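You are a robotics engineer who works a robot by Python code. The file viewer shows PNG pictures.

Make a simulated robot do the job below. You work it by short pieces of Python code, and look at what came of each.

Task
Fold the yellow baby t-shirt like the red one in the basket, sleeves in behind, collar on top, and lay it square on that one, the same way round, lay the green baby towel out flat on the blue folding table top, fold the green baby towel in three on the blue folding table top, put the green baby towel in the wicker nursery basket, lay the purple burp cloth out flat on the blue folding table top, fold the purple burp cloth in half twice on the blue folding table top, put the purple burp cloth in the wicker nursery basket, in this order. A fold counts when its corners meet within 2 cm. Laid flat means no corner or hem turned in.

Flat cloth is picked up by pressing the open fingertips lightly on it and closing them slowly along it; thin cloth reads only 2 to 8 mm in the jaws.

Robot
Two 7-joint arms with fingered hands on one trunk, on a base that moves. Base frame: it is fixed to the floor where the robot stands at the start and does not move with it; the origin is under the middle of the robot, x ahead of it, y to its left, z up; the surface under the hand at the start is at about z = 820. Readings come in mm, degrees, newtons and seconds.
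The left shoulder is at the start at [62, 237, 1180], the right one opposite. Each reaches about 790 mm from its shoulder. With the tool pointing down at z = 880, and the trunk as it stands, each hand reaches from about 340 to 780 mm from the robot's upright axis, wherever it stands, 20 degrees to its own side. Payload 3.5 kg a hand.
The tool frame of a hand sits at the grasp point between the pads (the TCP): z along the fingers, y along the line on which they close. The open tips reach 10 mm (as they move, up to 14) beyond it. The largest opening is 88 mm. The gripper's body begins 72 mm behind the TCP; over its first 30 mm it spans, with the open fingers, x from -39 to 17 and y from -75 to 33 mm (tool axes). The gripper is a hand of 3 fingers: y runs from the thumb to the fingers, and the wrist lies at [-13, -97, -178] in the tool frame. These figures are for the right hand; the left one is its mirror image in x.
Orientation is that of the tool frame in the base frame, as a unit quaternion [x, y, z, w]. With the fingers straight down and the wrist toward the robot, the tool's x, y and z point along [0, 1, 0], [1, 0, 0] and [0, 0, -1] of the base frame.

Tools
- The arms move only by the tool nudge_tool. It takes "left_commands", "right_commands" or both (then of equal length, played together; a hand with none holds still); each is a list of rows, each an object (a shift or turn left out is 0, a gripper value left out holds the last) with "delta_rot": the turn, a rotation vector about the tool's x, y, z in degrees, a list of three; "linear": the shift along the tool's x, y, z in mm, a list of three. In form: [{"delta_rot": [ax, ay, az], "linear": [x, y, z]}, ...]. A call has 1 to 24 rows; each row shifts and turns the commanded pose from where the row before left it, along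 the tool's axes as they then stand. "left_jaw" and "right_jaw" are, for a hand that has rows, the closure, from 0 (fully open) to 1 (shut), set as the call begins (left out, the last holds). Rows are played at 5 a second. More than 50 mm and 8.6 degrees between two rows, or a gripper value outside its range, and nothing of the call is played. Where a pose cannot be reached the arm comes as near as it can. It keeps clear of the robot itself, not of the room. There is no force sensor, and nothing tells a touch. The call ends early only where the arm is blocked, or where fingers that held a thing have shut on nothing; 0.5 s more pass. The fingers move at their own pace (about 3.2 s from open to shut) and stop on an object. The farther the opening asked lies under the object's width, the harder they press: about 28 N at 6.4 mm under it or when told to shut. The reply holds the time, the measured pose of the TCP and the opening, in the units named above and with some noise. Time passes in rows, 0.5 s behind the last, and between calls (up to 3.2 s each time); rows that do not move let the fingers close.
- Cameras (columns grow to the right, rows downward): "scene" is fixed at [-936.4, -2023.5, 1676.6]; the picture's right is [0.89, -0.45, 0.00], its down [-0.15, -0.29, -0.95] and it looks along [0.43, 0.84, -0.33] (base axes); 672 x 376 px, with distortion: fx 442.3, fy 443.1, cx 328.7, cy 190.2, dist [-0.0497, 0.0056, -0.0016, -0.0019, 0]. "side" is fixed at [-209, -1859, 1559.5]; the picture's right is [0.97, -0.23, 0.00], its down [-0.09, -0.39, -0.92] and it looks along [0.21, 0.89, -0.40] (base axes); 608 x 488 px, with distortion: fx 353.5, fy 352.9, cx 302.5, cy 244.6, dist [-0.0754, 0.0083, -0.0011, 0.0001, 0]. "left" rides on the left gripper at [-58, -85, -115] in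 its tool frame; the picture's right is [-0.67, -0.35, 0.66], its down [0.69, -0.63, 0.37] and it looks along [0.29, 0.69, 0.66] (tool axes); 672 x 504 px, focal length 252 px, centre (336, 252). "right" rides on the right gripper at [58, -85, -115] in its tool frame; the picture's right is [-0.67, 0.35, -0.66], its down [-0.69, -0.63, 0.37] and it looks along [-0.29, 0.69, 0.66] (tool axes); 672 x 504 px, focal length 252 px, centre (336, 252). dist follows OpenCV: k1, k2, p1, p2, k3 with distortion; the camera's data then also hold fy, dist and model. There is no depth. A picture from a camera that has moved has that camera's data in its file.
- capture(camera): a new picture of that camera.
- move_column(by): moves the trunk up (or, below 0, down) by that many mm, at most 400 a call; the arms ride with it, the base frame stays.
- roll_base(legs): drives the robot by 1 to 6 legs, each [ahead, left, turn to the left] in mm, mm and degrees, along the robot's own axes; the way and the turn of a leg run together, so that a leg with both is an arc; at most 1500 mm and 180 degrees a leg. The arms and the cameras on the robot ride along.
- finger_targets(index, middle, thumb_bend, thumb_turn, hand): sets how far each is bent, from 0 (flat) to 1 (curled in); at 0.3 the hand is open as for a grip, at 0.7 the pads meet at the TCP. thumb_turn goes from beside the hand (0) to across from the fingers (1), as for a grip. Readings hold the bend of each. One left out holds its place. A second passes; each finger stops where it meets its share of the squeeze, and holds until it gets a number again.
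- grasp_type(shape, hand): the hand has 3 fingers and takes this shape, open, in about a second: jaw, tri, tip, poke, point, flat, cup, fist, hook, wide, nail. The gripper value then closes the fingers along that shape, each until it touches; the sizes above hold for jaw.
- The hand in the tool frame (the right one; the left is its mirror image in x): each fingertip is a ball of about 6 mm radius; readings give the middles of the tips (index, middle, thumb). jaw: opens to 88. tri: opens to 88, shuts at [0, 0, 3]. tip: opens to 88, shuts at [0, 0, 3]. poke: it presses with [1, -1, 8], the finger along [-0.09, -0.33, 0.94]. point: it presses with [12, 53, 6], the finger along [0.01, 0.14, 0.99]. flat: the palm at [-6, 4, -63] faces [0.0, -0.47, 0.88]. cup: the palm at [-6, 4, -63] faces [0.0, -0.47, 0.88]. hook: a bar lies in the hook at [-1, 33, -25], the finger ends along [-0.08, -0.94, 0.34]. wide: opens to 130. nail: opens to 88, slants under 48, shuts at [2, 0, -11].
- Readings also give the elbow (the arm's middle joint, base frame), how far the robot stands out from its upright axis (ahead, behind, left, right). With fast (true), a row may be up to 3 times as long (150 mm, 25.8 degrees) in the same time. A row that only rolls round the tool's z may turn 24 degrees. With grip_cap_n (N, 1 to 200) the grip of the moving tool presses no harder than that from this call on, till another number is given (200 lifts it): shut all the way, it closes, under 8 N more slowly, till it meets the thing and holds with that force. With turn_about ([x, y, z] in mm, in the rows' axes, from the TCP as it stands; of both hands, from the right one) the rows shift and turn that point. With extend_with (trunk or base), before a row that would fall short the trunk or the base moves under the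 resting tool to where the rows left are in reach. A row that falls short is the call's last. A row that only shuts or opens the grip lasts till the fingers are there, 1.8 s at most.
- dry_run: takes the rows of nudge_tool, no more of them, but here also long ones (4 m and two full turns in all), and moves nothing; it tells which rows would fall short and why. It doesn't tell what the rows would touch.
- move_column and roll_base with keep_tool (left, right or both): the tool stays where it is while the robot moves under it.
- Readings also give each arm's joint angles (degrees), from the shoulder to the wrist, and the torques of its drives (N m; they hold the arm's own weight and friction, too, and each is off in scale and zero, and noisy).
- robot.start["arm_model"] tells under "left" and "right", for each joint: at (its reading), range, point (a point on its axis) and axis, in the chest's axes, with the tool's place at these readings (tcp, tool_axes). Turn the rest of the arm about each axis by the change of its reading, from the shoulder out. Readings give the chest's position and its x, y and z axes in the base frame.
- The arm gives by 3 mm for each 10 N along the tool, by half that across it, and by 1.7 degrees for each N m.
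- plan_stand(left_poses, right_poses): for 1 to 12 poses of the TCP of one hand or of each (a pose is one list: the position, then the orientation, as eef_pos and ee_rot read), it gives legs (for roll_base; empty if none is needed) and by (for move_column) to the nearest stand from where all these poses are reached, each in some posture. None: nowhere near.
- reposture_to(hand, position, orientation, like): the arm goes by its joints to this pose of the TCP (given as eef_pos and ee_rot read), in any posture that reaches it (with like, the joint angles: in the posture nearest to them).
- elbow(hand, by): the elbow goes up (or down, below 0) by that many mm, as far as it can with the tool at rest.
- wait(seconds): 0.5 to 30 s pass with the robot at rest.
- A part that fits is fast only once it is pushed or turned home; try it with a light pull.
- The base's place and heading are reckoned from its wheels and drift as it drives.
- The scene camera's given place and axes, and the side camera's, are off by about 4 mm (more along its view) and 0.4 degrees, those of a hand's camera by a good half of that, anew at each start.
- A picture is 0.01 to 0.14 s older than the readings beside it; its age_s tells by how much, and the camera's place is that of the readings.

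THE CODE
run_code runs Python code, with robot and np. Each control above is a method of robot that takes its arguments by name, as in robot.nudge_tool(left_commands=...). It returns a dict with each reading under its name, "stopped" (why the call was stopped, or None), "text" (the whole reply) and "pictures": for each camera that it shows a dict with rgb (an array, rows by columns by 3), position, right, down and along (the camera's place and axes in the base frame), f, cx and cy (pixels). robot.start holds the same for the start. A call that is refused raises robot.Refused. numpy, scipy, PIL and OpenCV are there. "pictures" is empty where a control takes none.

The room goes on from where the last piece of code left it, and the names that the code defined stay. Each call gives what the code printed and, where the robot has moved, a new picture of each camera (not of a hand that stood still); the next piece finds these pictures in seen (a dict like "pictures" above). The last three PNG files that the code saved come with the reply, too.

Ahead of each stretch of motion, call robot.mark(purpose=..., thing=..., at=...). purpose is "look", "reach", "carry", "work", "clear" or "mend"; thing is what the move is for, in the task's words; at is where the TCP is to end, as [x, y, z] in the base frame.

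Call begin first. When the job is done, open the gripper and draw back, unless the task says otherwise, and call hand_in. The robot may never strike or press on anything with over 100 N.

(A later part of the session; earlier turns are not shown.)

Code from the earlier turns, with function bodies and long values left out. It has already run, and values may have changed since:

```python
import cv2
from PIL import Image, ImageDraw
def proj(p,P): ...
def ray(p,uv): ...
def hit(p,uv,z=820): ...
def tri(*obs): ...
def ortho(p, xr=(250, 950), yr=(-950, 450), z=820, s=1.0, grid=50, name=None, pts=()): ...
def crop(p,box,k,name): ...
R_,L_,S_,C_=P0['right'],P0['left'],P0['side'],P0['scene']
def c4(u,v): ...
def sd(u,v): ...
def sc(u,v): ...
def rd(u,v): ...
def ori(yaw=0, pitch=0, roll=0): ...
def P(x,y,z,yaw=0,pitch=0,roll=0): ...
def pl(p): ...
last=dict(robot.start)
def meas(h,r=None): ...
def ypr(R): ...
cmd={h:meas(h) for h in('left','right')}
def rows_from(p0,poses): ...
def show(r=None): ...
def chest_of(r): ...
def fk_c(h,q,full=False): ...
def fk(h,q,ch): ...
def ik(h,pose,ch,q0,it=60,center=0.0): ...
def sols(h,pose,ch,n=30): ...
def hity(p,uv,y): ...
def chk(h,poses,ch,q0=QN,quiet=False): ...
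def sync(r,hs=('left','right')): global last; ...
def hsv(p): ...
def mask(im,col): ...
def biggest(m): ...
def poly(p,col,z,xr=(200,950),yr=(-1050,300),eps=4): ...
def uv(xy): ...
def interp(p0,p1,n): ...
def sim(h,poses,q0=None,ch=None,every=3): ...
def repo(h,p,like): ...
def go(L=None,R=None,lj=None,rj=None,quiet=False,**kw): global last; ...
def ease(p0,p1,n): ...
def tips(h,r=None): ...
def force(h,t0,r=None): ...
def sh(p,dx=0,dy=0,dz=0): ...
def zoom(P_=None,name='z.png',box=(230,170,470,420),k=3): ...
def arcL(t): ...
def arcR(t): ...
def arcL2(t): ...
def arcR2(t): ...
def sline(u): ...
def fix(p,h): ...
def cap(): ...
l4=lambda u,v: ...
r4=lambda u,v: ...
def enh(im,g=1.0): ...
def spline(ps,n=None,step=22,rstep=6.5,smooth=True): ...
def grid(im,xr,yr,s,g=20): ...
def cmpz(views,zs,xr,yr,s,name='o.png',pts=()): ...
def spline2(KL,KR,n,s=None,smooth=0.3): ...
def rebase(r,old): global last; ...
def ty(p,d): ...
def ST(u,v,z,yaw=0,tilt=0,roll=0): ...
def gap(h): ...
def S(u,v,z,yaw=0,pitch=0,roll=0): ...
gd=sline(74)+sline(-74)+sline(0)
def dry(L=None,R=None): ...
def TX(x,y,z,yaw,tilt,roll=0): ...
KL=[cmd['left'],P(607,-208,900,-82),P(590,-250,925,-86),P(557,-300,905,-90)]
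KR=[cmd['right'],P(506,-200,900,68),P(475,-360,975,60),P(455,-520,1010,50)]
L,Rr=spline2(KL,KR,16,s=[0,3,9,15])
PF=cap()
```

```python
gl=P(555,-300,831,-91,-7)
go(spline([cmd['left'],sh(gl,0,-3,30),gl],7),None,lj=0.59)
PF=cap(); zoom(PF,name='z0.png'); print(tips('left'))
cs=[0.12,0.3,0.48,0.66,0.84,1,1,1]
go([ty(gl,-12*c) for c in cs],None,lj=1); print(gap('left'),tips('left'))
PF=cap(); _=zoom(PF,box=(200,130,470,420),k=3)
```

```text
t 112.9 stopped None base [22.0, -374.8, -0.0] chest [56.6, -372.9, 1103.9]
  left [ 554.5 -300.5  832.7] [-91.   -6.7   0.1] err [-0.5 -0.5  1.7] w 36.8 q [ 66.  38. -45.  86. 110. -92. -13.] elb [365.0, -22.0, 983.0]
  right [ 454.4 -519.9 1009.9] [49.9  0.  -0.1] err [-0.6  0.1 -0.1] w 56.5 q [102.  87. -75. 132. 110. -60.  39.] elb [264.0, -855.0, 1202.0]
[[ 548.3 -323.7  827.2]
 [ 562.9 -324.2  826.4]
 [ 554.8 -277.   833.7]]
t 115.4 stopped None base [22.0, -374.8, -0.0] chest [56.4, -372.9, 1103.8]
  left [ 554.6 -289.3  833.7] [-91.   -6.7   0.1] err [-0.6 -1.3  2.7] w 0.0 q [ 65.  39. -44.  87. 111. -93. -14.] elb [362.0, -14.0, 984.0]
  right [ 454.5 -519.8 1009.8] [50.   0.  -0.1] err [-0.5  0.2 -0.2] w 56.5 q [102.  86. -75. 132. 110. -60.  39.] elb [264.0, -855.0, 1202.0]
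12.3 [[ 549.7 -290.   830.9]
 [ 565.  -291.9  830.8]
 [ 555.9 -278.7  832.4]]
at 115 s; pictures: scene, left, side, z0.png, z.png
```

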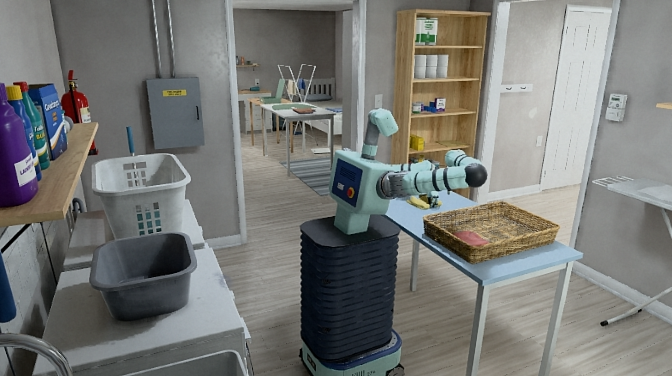

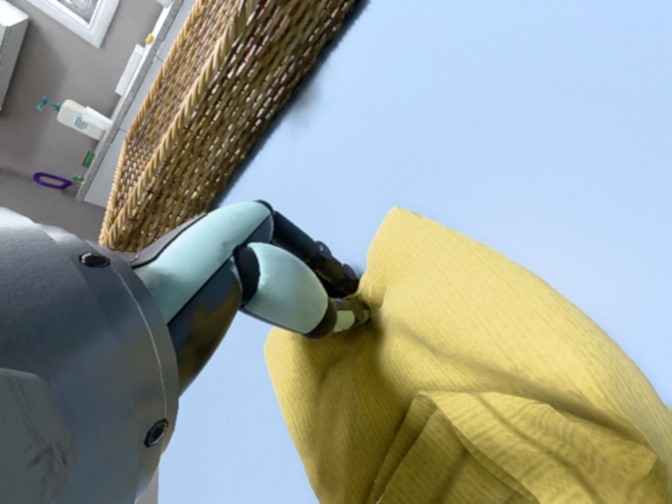

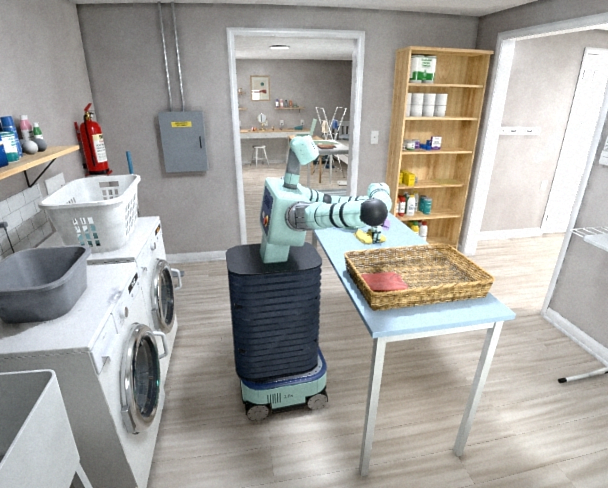

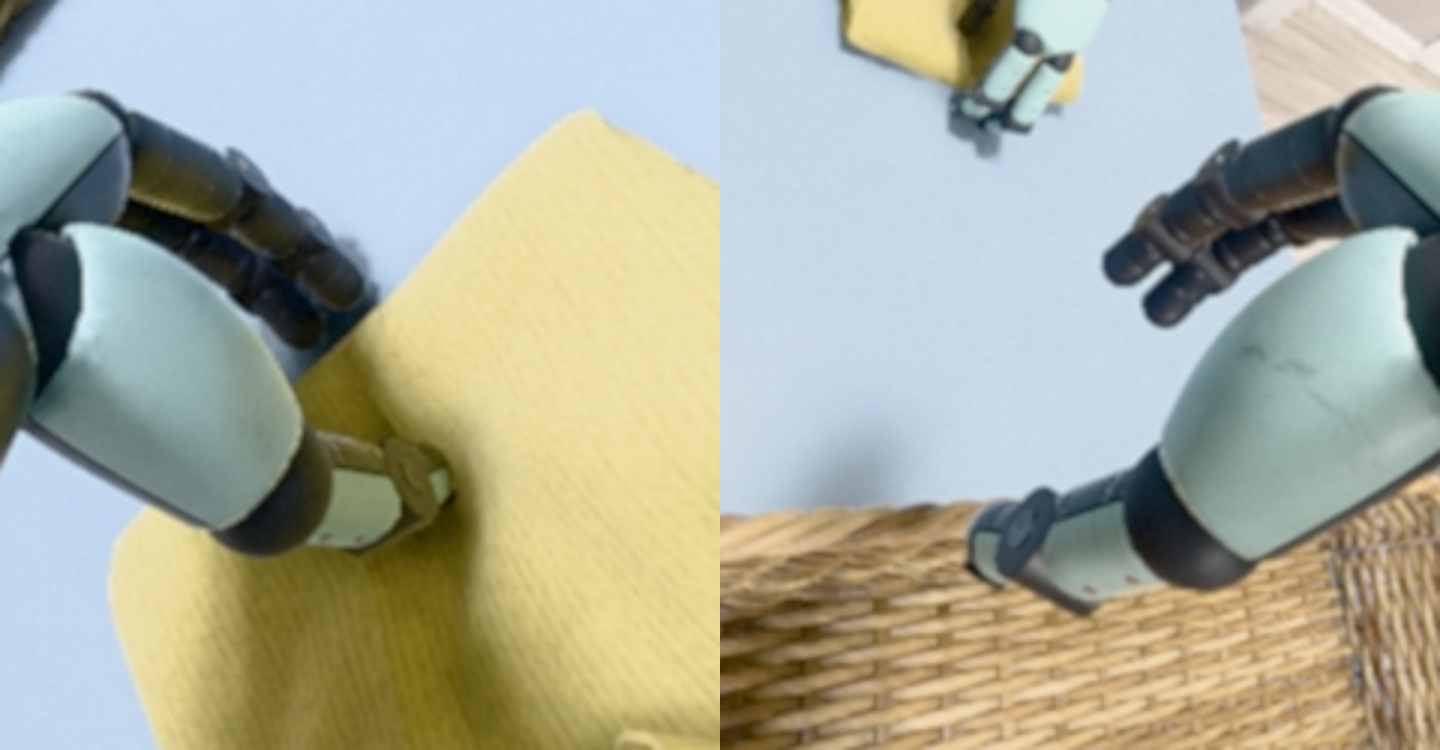

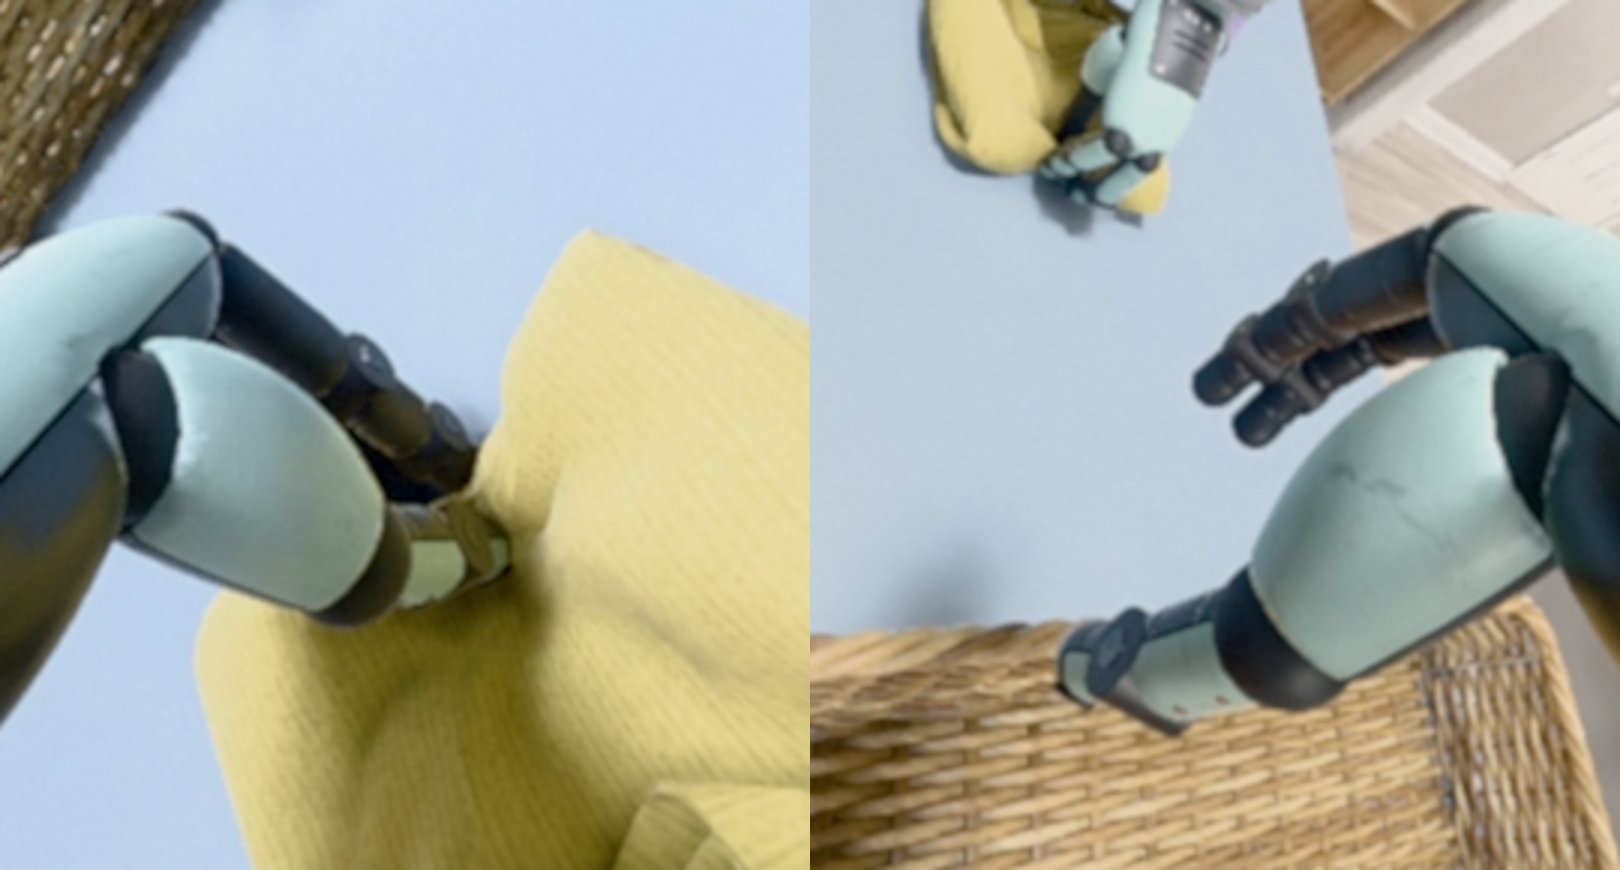

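```python
robot.mark(purpose='carry',thing='yellow baby t-shirt',at=[345,-705,862])
go(spline([cmd['left'],P(555,-284,850,-91,-8),P(555,-255,905,-91,-8)],7),None); print(gap('left'))
PF=cap(); crop(PF['right'],(190,50,400,240),5,'r.png')
S2=robot.capture(camera='side')['pictures']['side']; crop(S2,(330,190,430,265),9,'side.png')
```

```text
t 117.2 stopped None base [22.0, -374.8, -0.0] chest [57.3, -372.4, 1103.8]
  left [ 554.5 -255.3  904.8] [-91.   -7.9   0. ] err [-0.5 -0.3 -0.2] w 0.0 q [ 71.  47. -43.  91. 122. -99.  -9.] elb [366.0, 13.0, 1030.0]
  right [ 454.9 -519.4 1009.8] [49.9  0.  -0.1] err [-0.1  0.6 -0.2] w 56.5 q [102.  87. -75. 132. 110. -60.  39.] elb [264.0, -855.0, 1202.0]
10.8
at 118 s; pictures: scene, left, side, r.png, side.png
```

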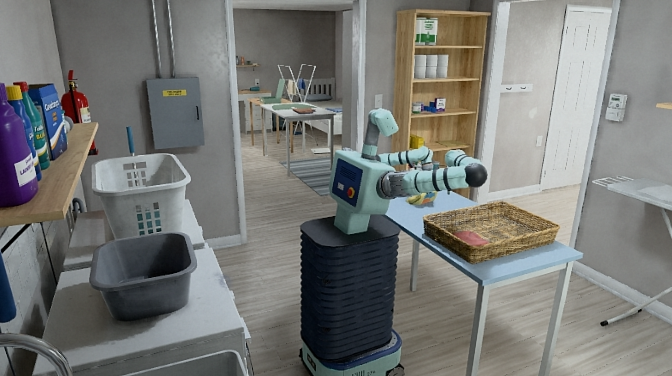

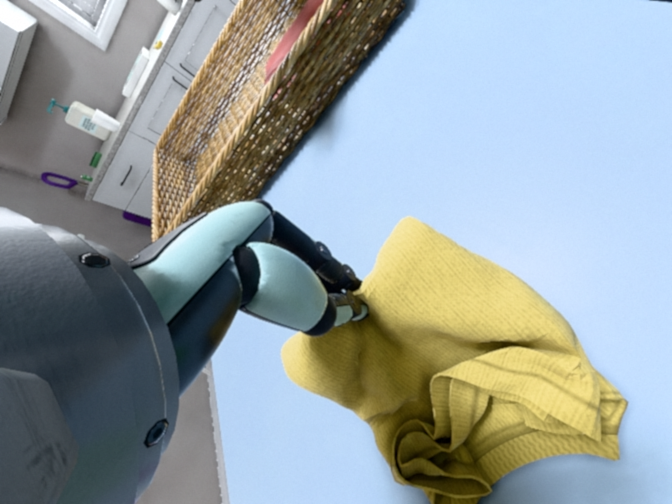

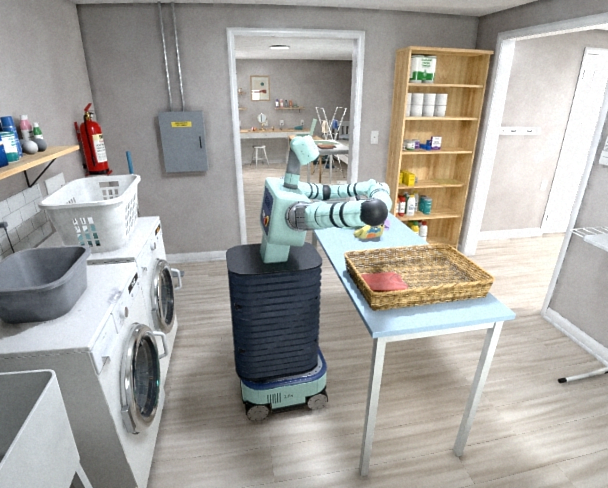

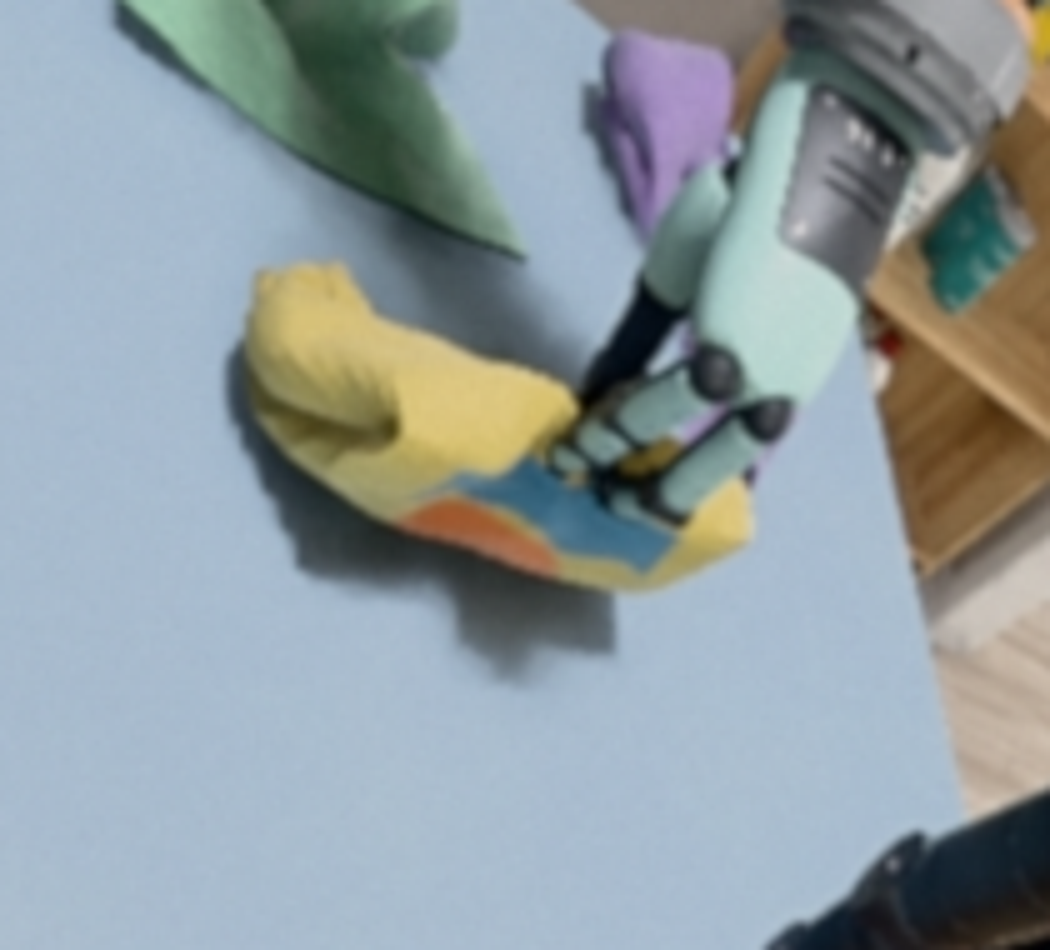

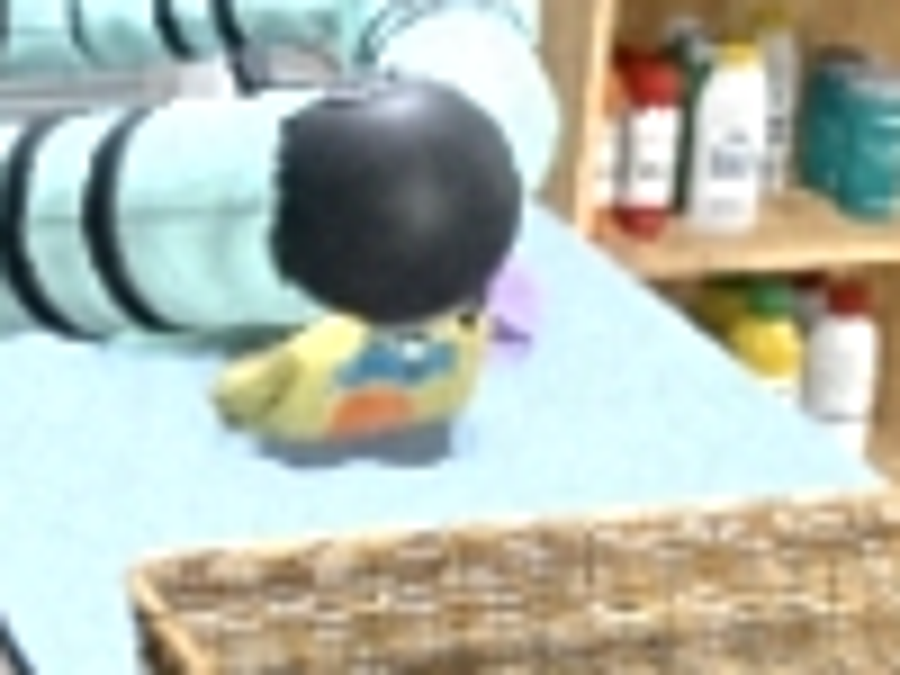

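```python
L=spline([cmd['left'],P(550,-205,970,-86,-5),P(556,-205,1030,-70,0),P(595,-240,1085,-35,5),P(625,-268,1108,-6,10)],20)
sim('left',L,every=4)
go(L,None); print(gap('left'))
PF=cap(); crop(PF['right'],(250,0,560,260),4,'r.png')
S2=robot.capture(camera='side')['pictures']['side']; crop(S2,(330,150,440,265),8,'side.png')
```

```text
left [ 550.2 -209.   952.4] [-87.2  -5.7   0. ] q [  71.   56.  -39.   93.  130. -101.   -7.] e 0 a 0 elb [ 350.   49. 1055.]
   left [ 555.6 -205.  1027.9] [-70.8  -0.2   0. ] q [ 76.  62. -36.  97. 129. -95.   8.] e 0 a 0 elb [ 341.   67. 1092.]
   left [ 580.6 -225.8 1071.2] [-46.7   3.3   0.3] q [ 84.  63. -41. 100. 114. -89.  35.] e 0 a 0 elb [ 347.   60. 1123.]
   left [ 606.6 -250.7 1095.7] [-24.1   6.9   0.3] q [ 93.  60. -49. 101. 100. -92.  65.] e 0 a 0 elb [ 364.   34. 1152.]
   left [ 625. -268. 1108.] [-6. 10.  0.] q [ 101.   55.  -57.   99.   93. -101.   90.] e 0 a 0 elb [ 379.    2. 1175.]
t 122.2 stopped None base [22.0, -374.8, -0.0] chest [57.4, -372.7, 1103.8]
  left [ 625.2 -267.5 1107.8] [-5.9 10.2 -0. ] err [ 0.2  0.5 -0.2] w 0.0 q [ 101.   56.  -57.  100.   93. -100.   91.] elb [375.0, 4.0, 1179.0]
  right [ 454.9 -519.6 1009.7] [50.   0.  -0.1] err [-0.1  0.4 -0.3] w 56.5 q [102.  87. -75. 132. 110. -60.  39.] elb [264.0, -855.0, 1202.0]
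9.4
at 123 s; pictures: scene, left, side, r.png, side.png
```

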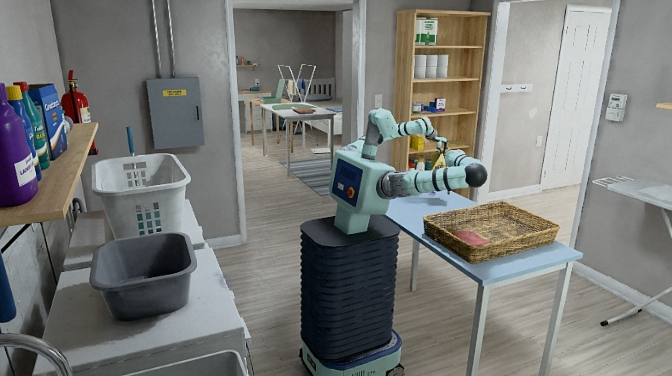

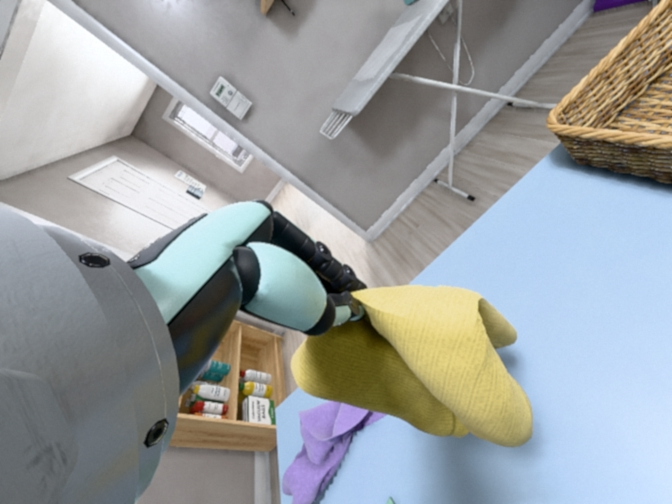

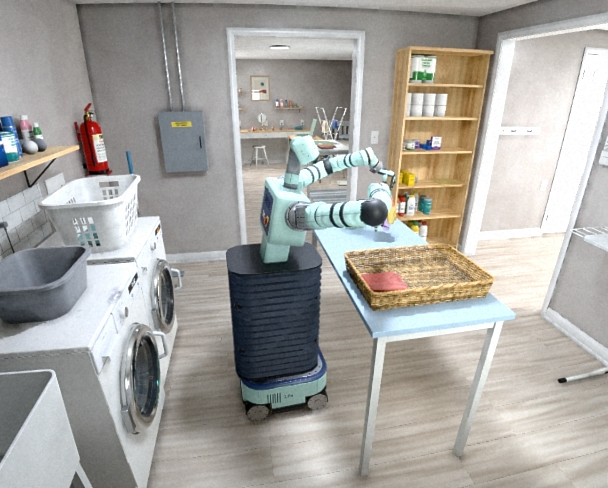

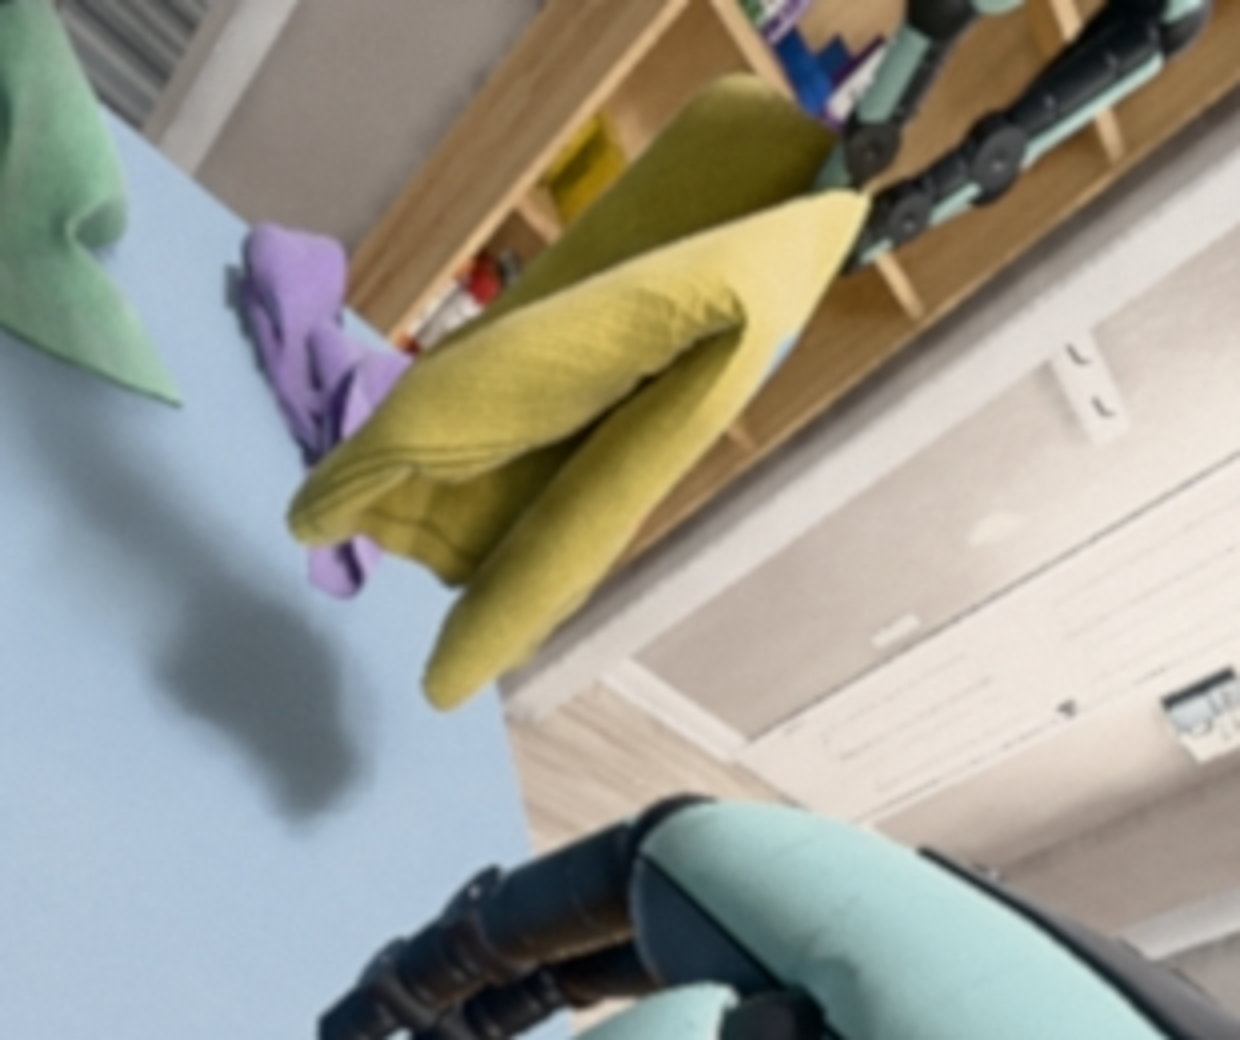

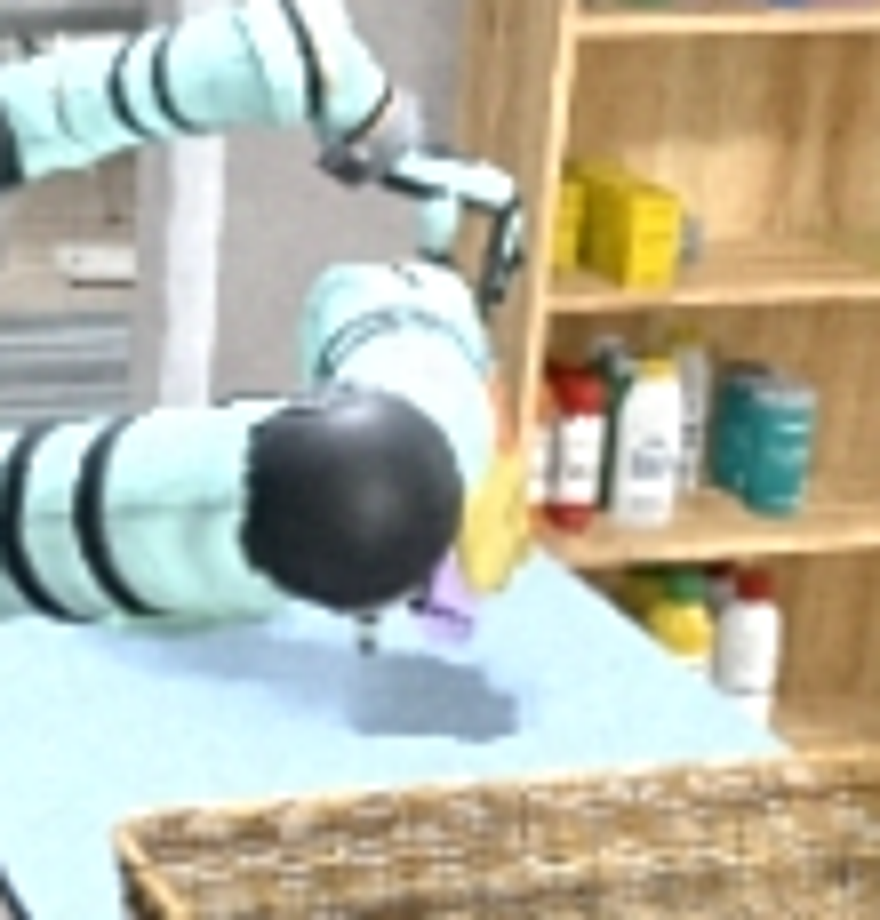

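```python
rc=lambda u,v:(250+u/4-.5,v/4-.5)
print('hem near',tri((PF['right'],rc(297,535)),(PF['left'],(526,438))))
print('shoulder near',tri((PF['right'],rc(440,708)),(PF['left'],(516,340))))
print('fold near corner',tri((PF['right'],rc(860,195)),(PF['left'],(478,292))),tri((PF['right'],rc(860,195)),(PF['left'],(355,293))))
print('fold far corner',tri((PF['right'],rc(745,75)),(PF['left'],(293,365))))
print('far hem',tri((PF['right'],rc(455,585)),(PF['left'],(455,436))))
crop(PF['left'],(270,240,560,470),4,'l.png')
C2=robot.capture(camera='scene')['pictures']['scene']; crop(C2,(400,110,490,210),9,'scene.png')
print(last['left_fingertips'])
```

```text
hem near (array([ 563. , -261.4,  936.1]), [0.9, 0.9])
shoulder near (array([ 618.7, -313.8,  937.4]), [2.4, 2.4])
fold near corner (array([ 568.9, -316.6, 1117. ]), [0.8, 0.8]) (array([ 612.2, -274.1, 1117.1]), [2.2, 2.2])
fold far corner (array([ 615.1, -206.9, 1107.3]), [6.7, 6.7])
far hem (array([ 606.5, -243.2,  955.4]), [30.1, 30.1])
[[-4.9, 1.1, 2.7], [8.3, 1.9, 3.0], [2.6, -7.9, 2.7]]
at 124 s; pictures: l.png, scene.png
```

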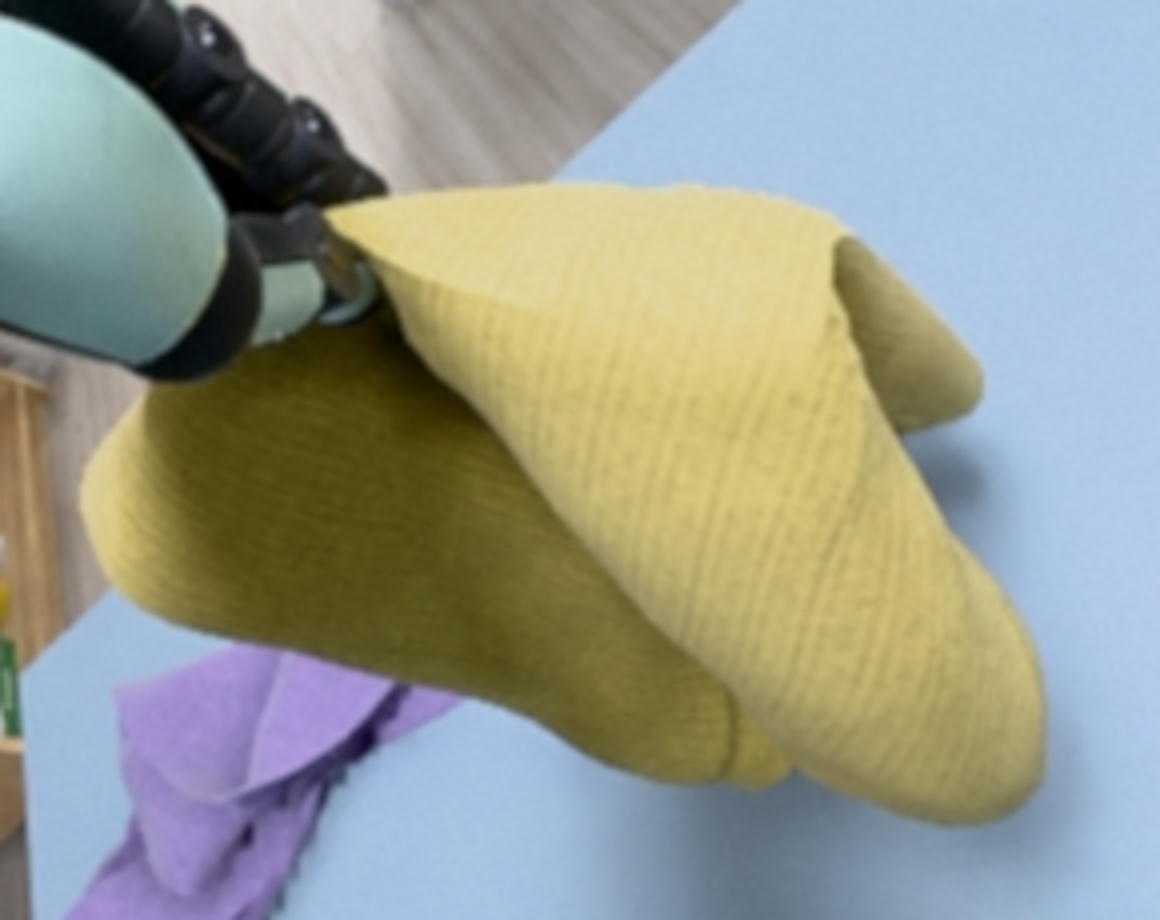

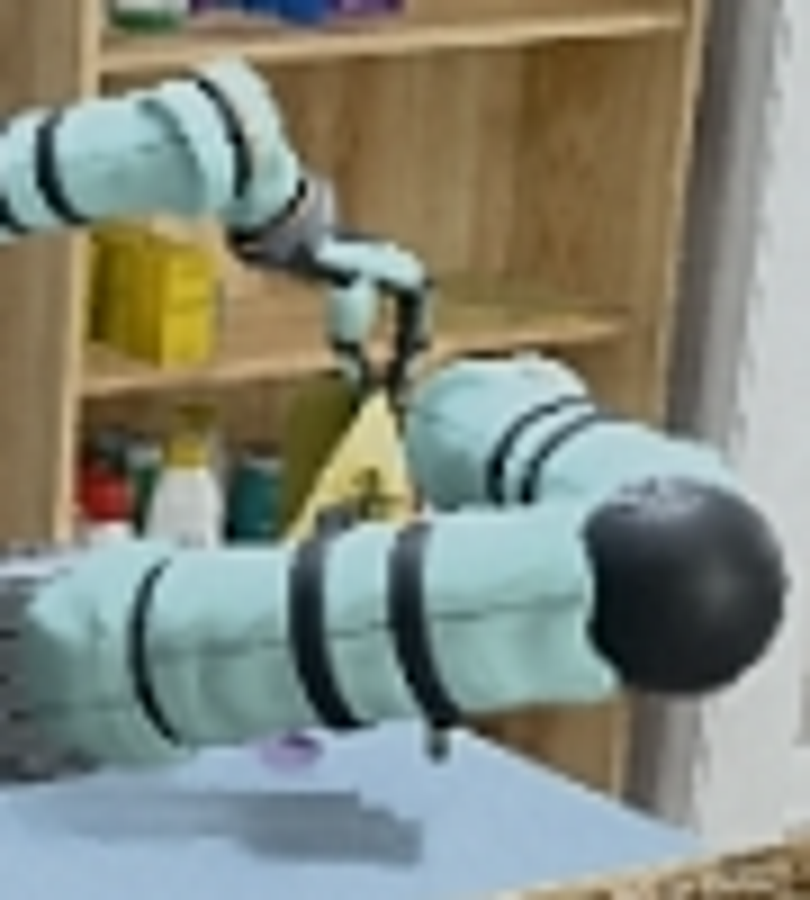

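```python
robot.mark(purpose='mend',thing='yellow baby t-shirt',at=[635,-365,845])
K=[cmd['left'],P(520,-330,1050,8,5),P(448,-362,998,12,0),P(470,-365,983,12,-4),P(520,-365,958,12,-10),P(575,-365,915,12,-18),P(615,-365,870,12,-25),P(636,-365,846,12,-28)]
L=spline(K,24); sim('left',L,every=4)
Rr=spline([cmd['right'],P(470,-560,1000,40)],8)
go(L,Rr); print(gap('left'))
PF=cap(); crop(PF['right'],(100,50,400,300),4,'r.png')
```

```text
left [ 573.5 -300.6 1081.9] [ 0.8  7.6 -0.2] q [ 106.   53.  -65.  108.   99. -110.  114.] e 0 a 0 elb [ 383.  -16. 1194.]
   left [ 509.4 -334.9 1043.8] [ 8.5  4.3 -0. ] q [ 114.   47.  -75.  117.  109. -118.  141.] e 0 a 0 elb [ 389.  -51. 1218.]
   left [ 451.  -363.2  993.7] [12.  -1.1  0. ] q [ 116.   40.  -81.  121.  114. -117.  157.] e 0 a 0 elb [ 398.  -90. 1220.]
   left [ 532.  -365.   950.2] [ 12.  -11.7   0. ] q [ 102.   37.  -75.  100.  107. -112.  132.] e 0 a 0 elb [ 413.  -83. 1147.]
   left [ 592.9 -365.   896. ] [ 12.  -21.1   0. ] q [  94.   29.  -71.   76.  104. -105.  111.] e 0 a 0 elb [ 418. -111. 1096.]
   left [ 636. -365.  846.] [ 12. -28.   0.] q [  92.   18.  -68.   47.  102. -100.   90.] e 0 a 0 elb [ 415. -165. 1066.]
t 129.8 stopped None base [22.0, -374.8, -0.0] chest [57.9, -373.5, 1102.9]
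  left [ 636.5 -365.2  846. ] [ 12.  -27.9   0. ] err [ 0.5 -0.2  0. ] w 0.0 q [  92.   19.  -68.   49.  103. -100.   91.] elb [415.0, -159.0, 1069.0]
  right [ 469.6 -559.8  999.5] [40.3  0.3  0.1] err [-0.4  0.2 -0.5] w 56.5 q [ 99.  92. -76. 132. 105. -59.  44.] elb [239.0, -869.0, 1199.0]
9.1
at 130 s; pictures: scene, right, left, side, r.png
```

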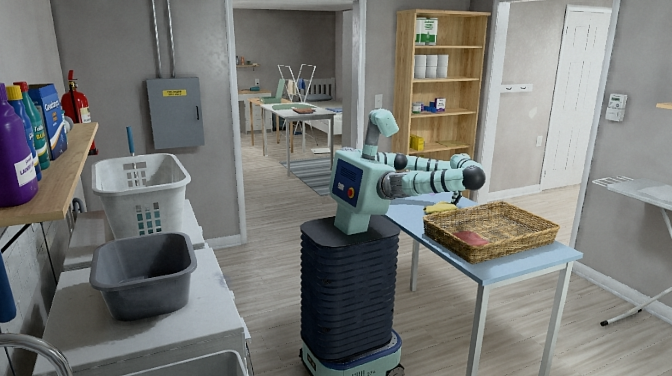

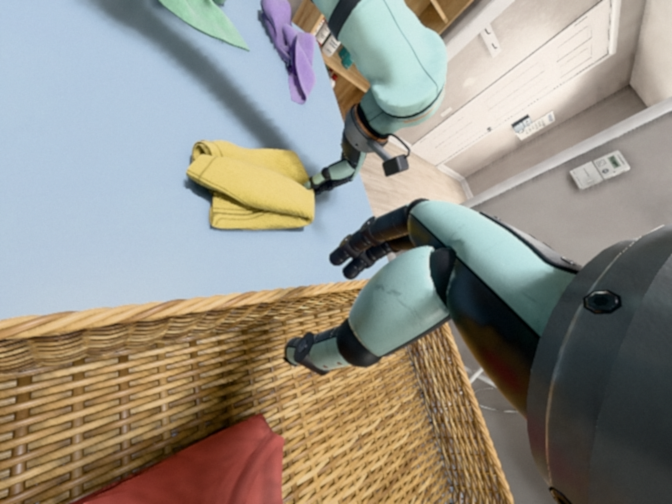

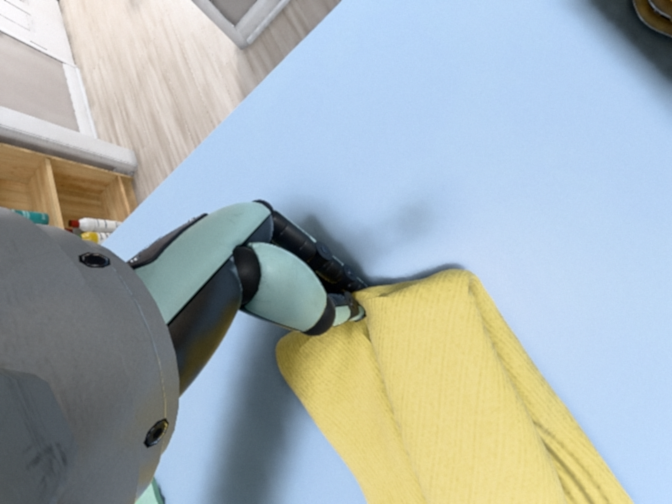

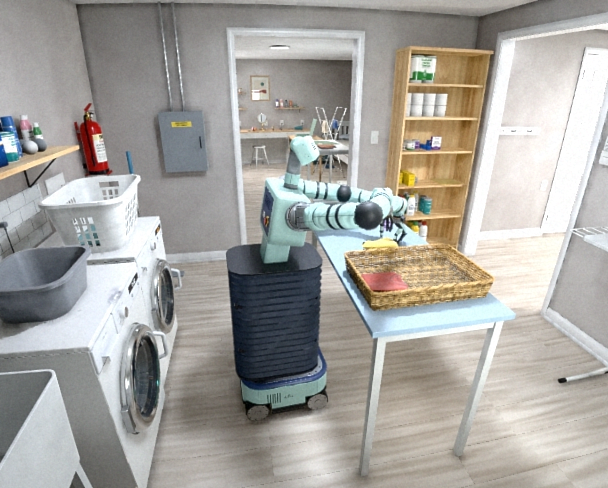

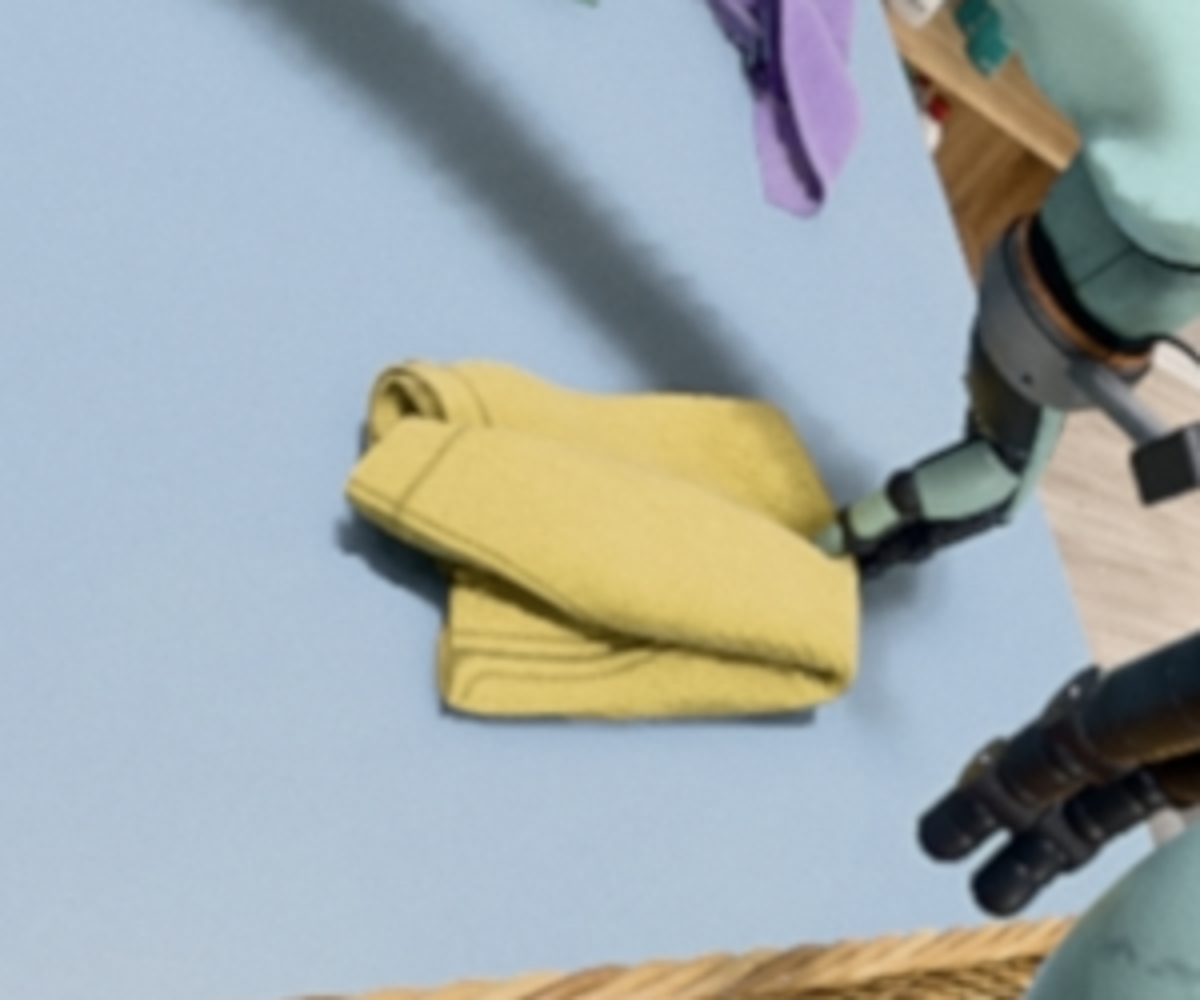

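```python
K=[cmd['left'],P(638,-365,847,12,-22),P(644,-365,851,12,-12),P(648,-363,880,8,-4),P(570,-330,950,-5,0),P(450,-265,960,-25,0)]
KR=[cmd['right']]*3+[P(465,-550,995,38),P(450,-510,980,32),P(440,-475,960,25)]
L,Rr=spline2(K,KR,19,s=[0,2.5,5.5,8,13,19],smooth=0.05)
go(L,Rr,lj=0.58,rj=0.58)
PF=cap()
cmpz([PF['left'],PF['right']],(823,838,853),(420,680),(-480,-260),2.6)
```

```text
t 134.8 stopped None base [22.0, -374.8, -0.0] chest [57.6, -372.1, 1102.2]
  left [ 449.7 -264.1  959.6] [-25.1  -0.1  -0.1] err [-0.3  0.9 -0.4] w 37.5 q [ 87.  69. -62. 139.  89. -89.  95.] elb [331.0, 74.0, 1135.0]
  right [ 440.2 -473.5  959.5] [25.2  0.1  0.2] err [ 0.2  1.5 -0.5] w 36.5 q [105.  72. -83. 141.  84. -77.  99.] elb [327.0, -807.0, 1196.0]
at 135 s; pictures: scene, right, left, side, o.png
```

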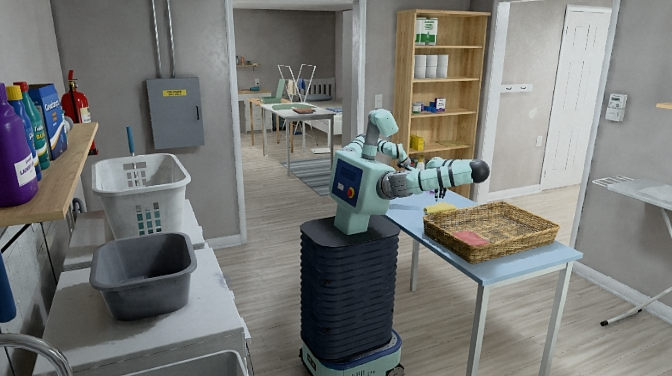

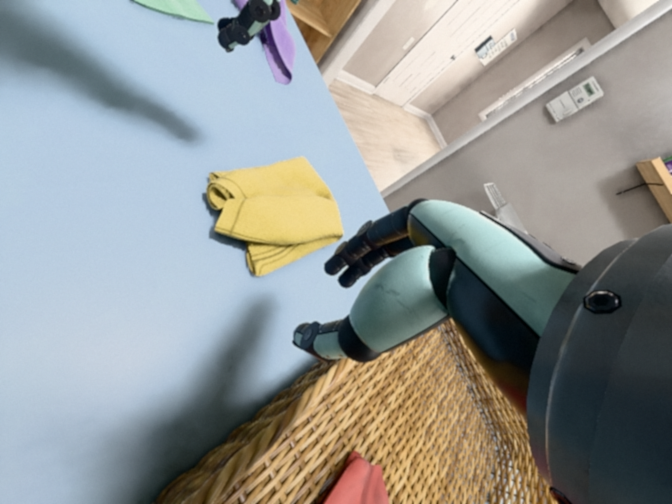

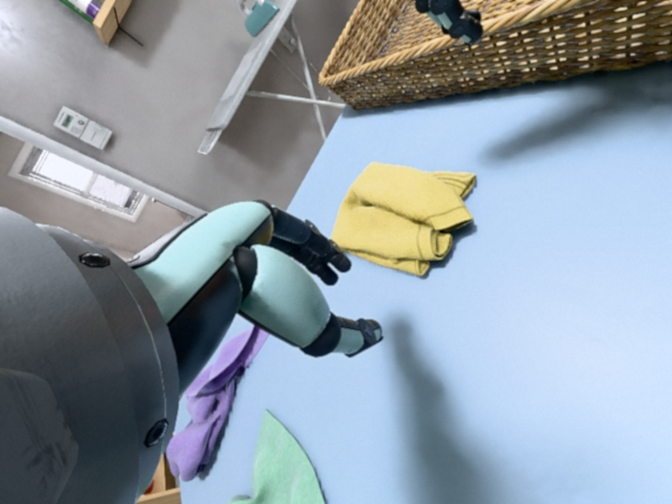

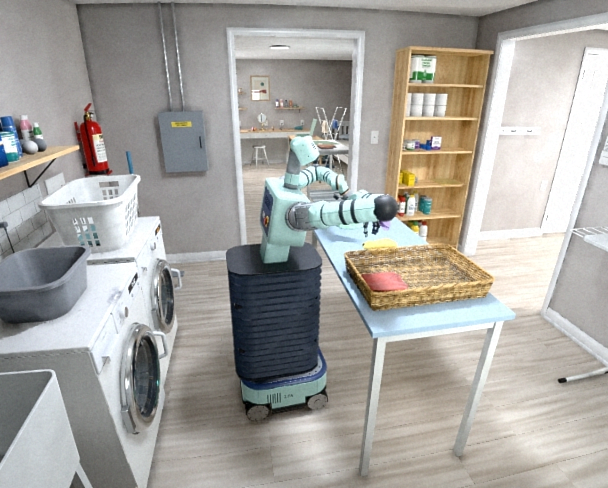

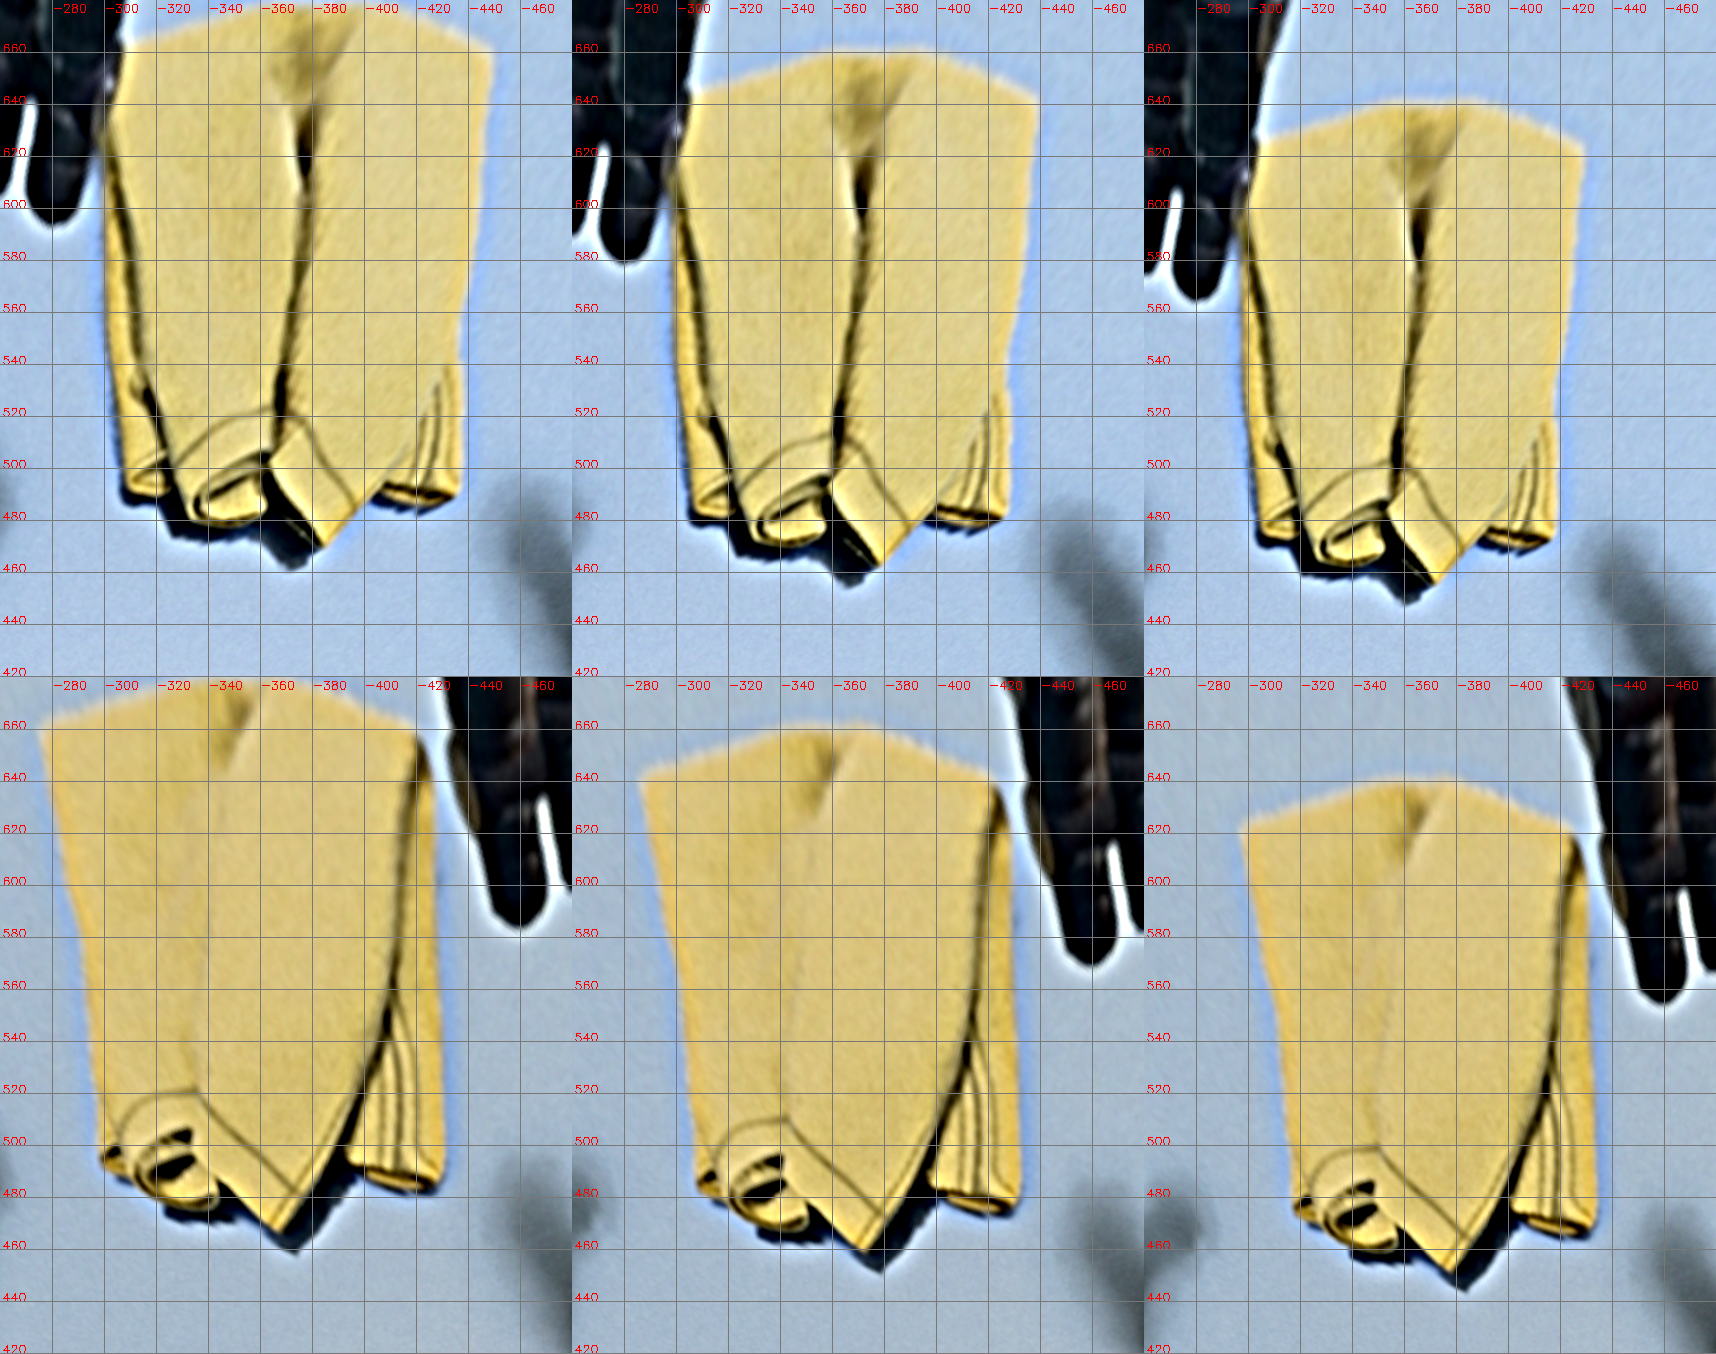

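```python
def cropE(p,box,k,name):
    im=np.array(Image.fromarray(p['rgb']).crop(box).resize(((box[2]-box[0])*k,(box[3]-box[1])*k),Image.LANCZOS)).astype(np.float32)
    b=cv2.GaussianBlur(im,(0,0),3*k); Image.fromarray(np.clip(b+(im-b)*1.8,0,255).astype(np.uint8)).save(name)
def capavg(c,n=5):
    ps=[robot.capture(camera=c)['pictures'][c] for i in range(n)]
    p=dict(ps[-1]); p['rgb']=np.mean([q['rgb'] for q in ps],0).round().astype(np.uint8); return fix(p,c)
PF={c:capavg(c) for c in('left','right')}
cropE(PF['right'],(190,140,360,290),8,'r.png'); cropE(PF['left'],(320,145,490,290),8,'l.png')
cropE(capavg('scene'),(410,185,480,225),14,'scene.png')
```

```text
at 135 s; pictures: r.png, l.png, scene.png
```

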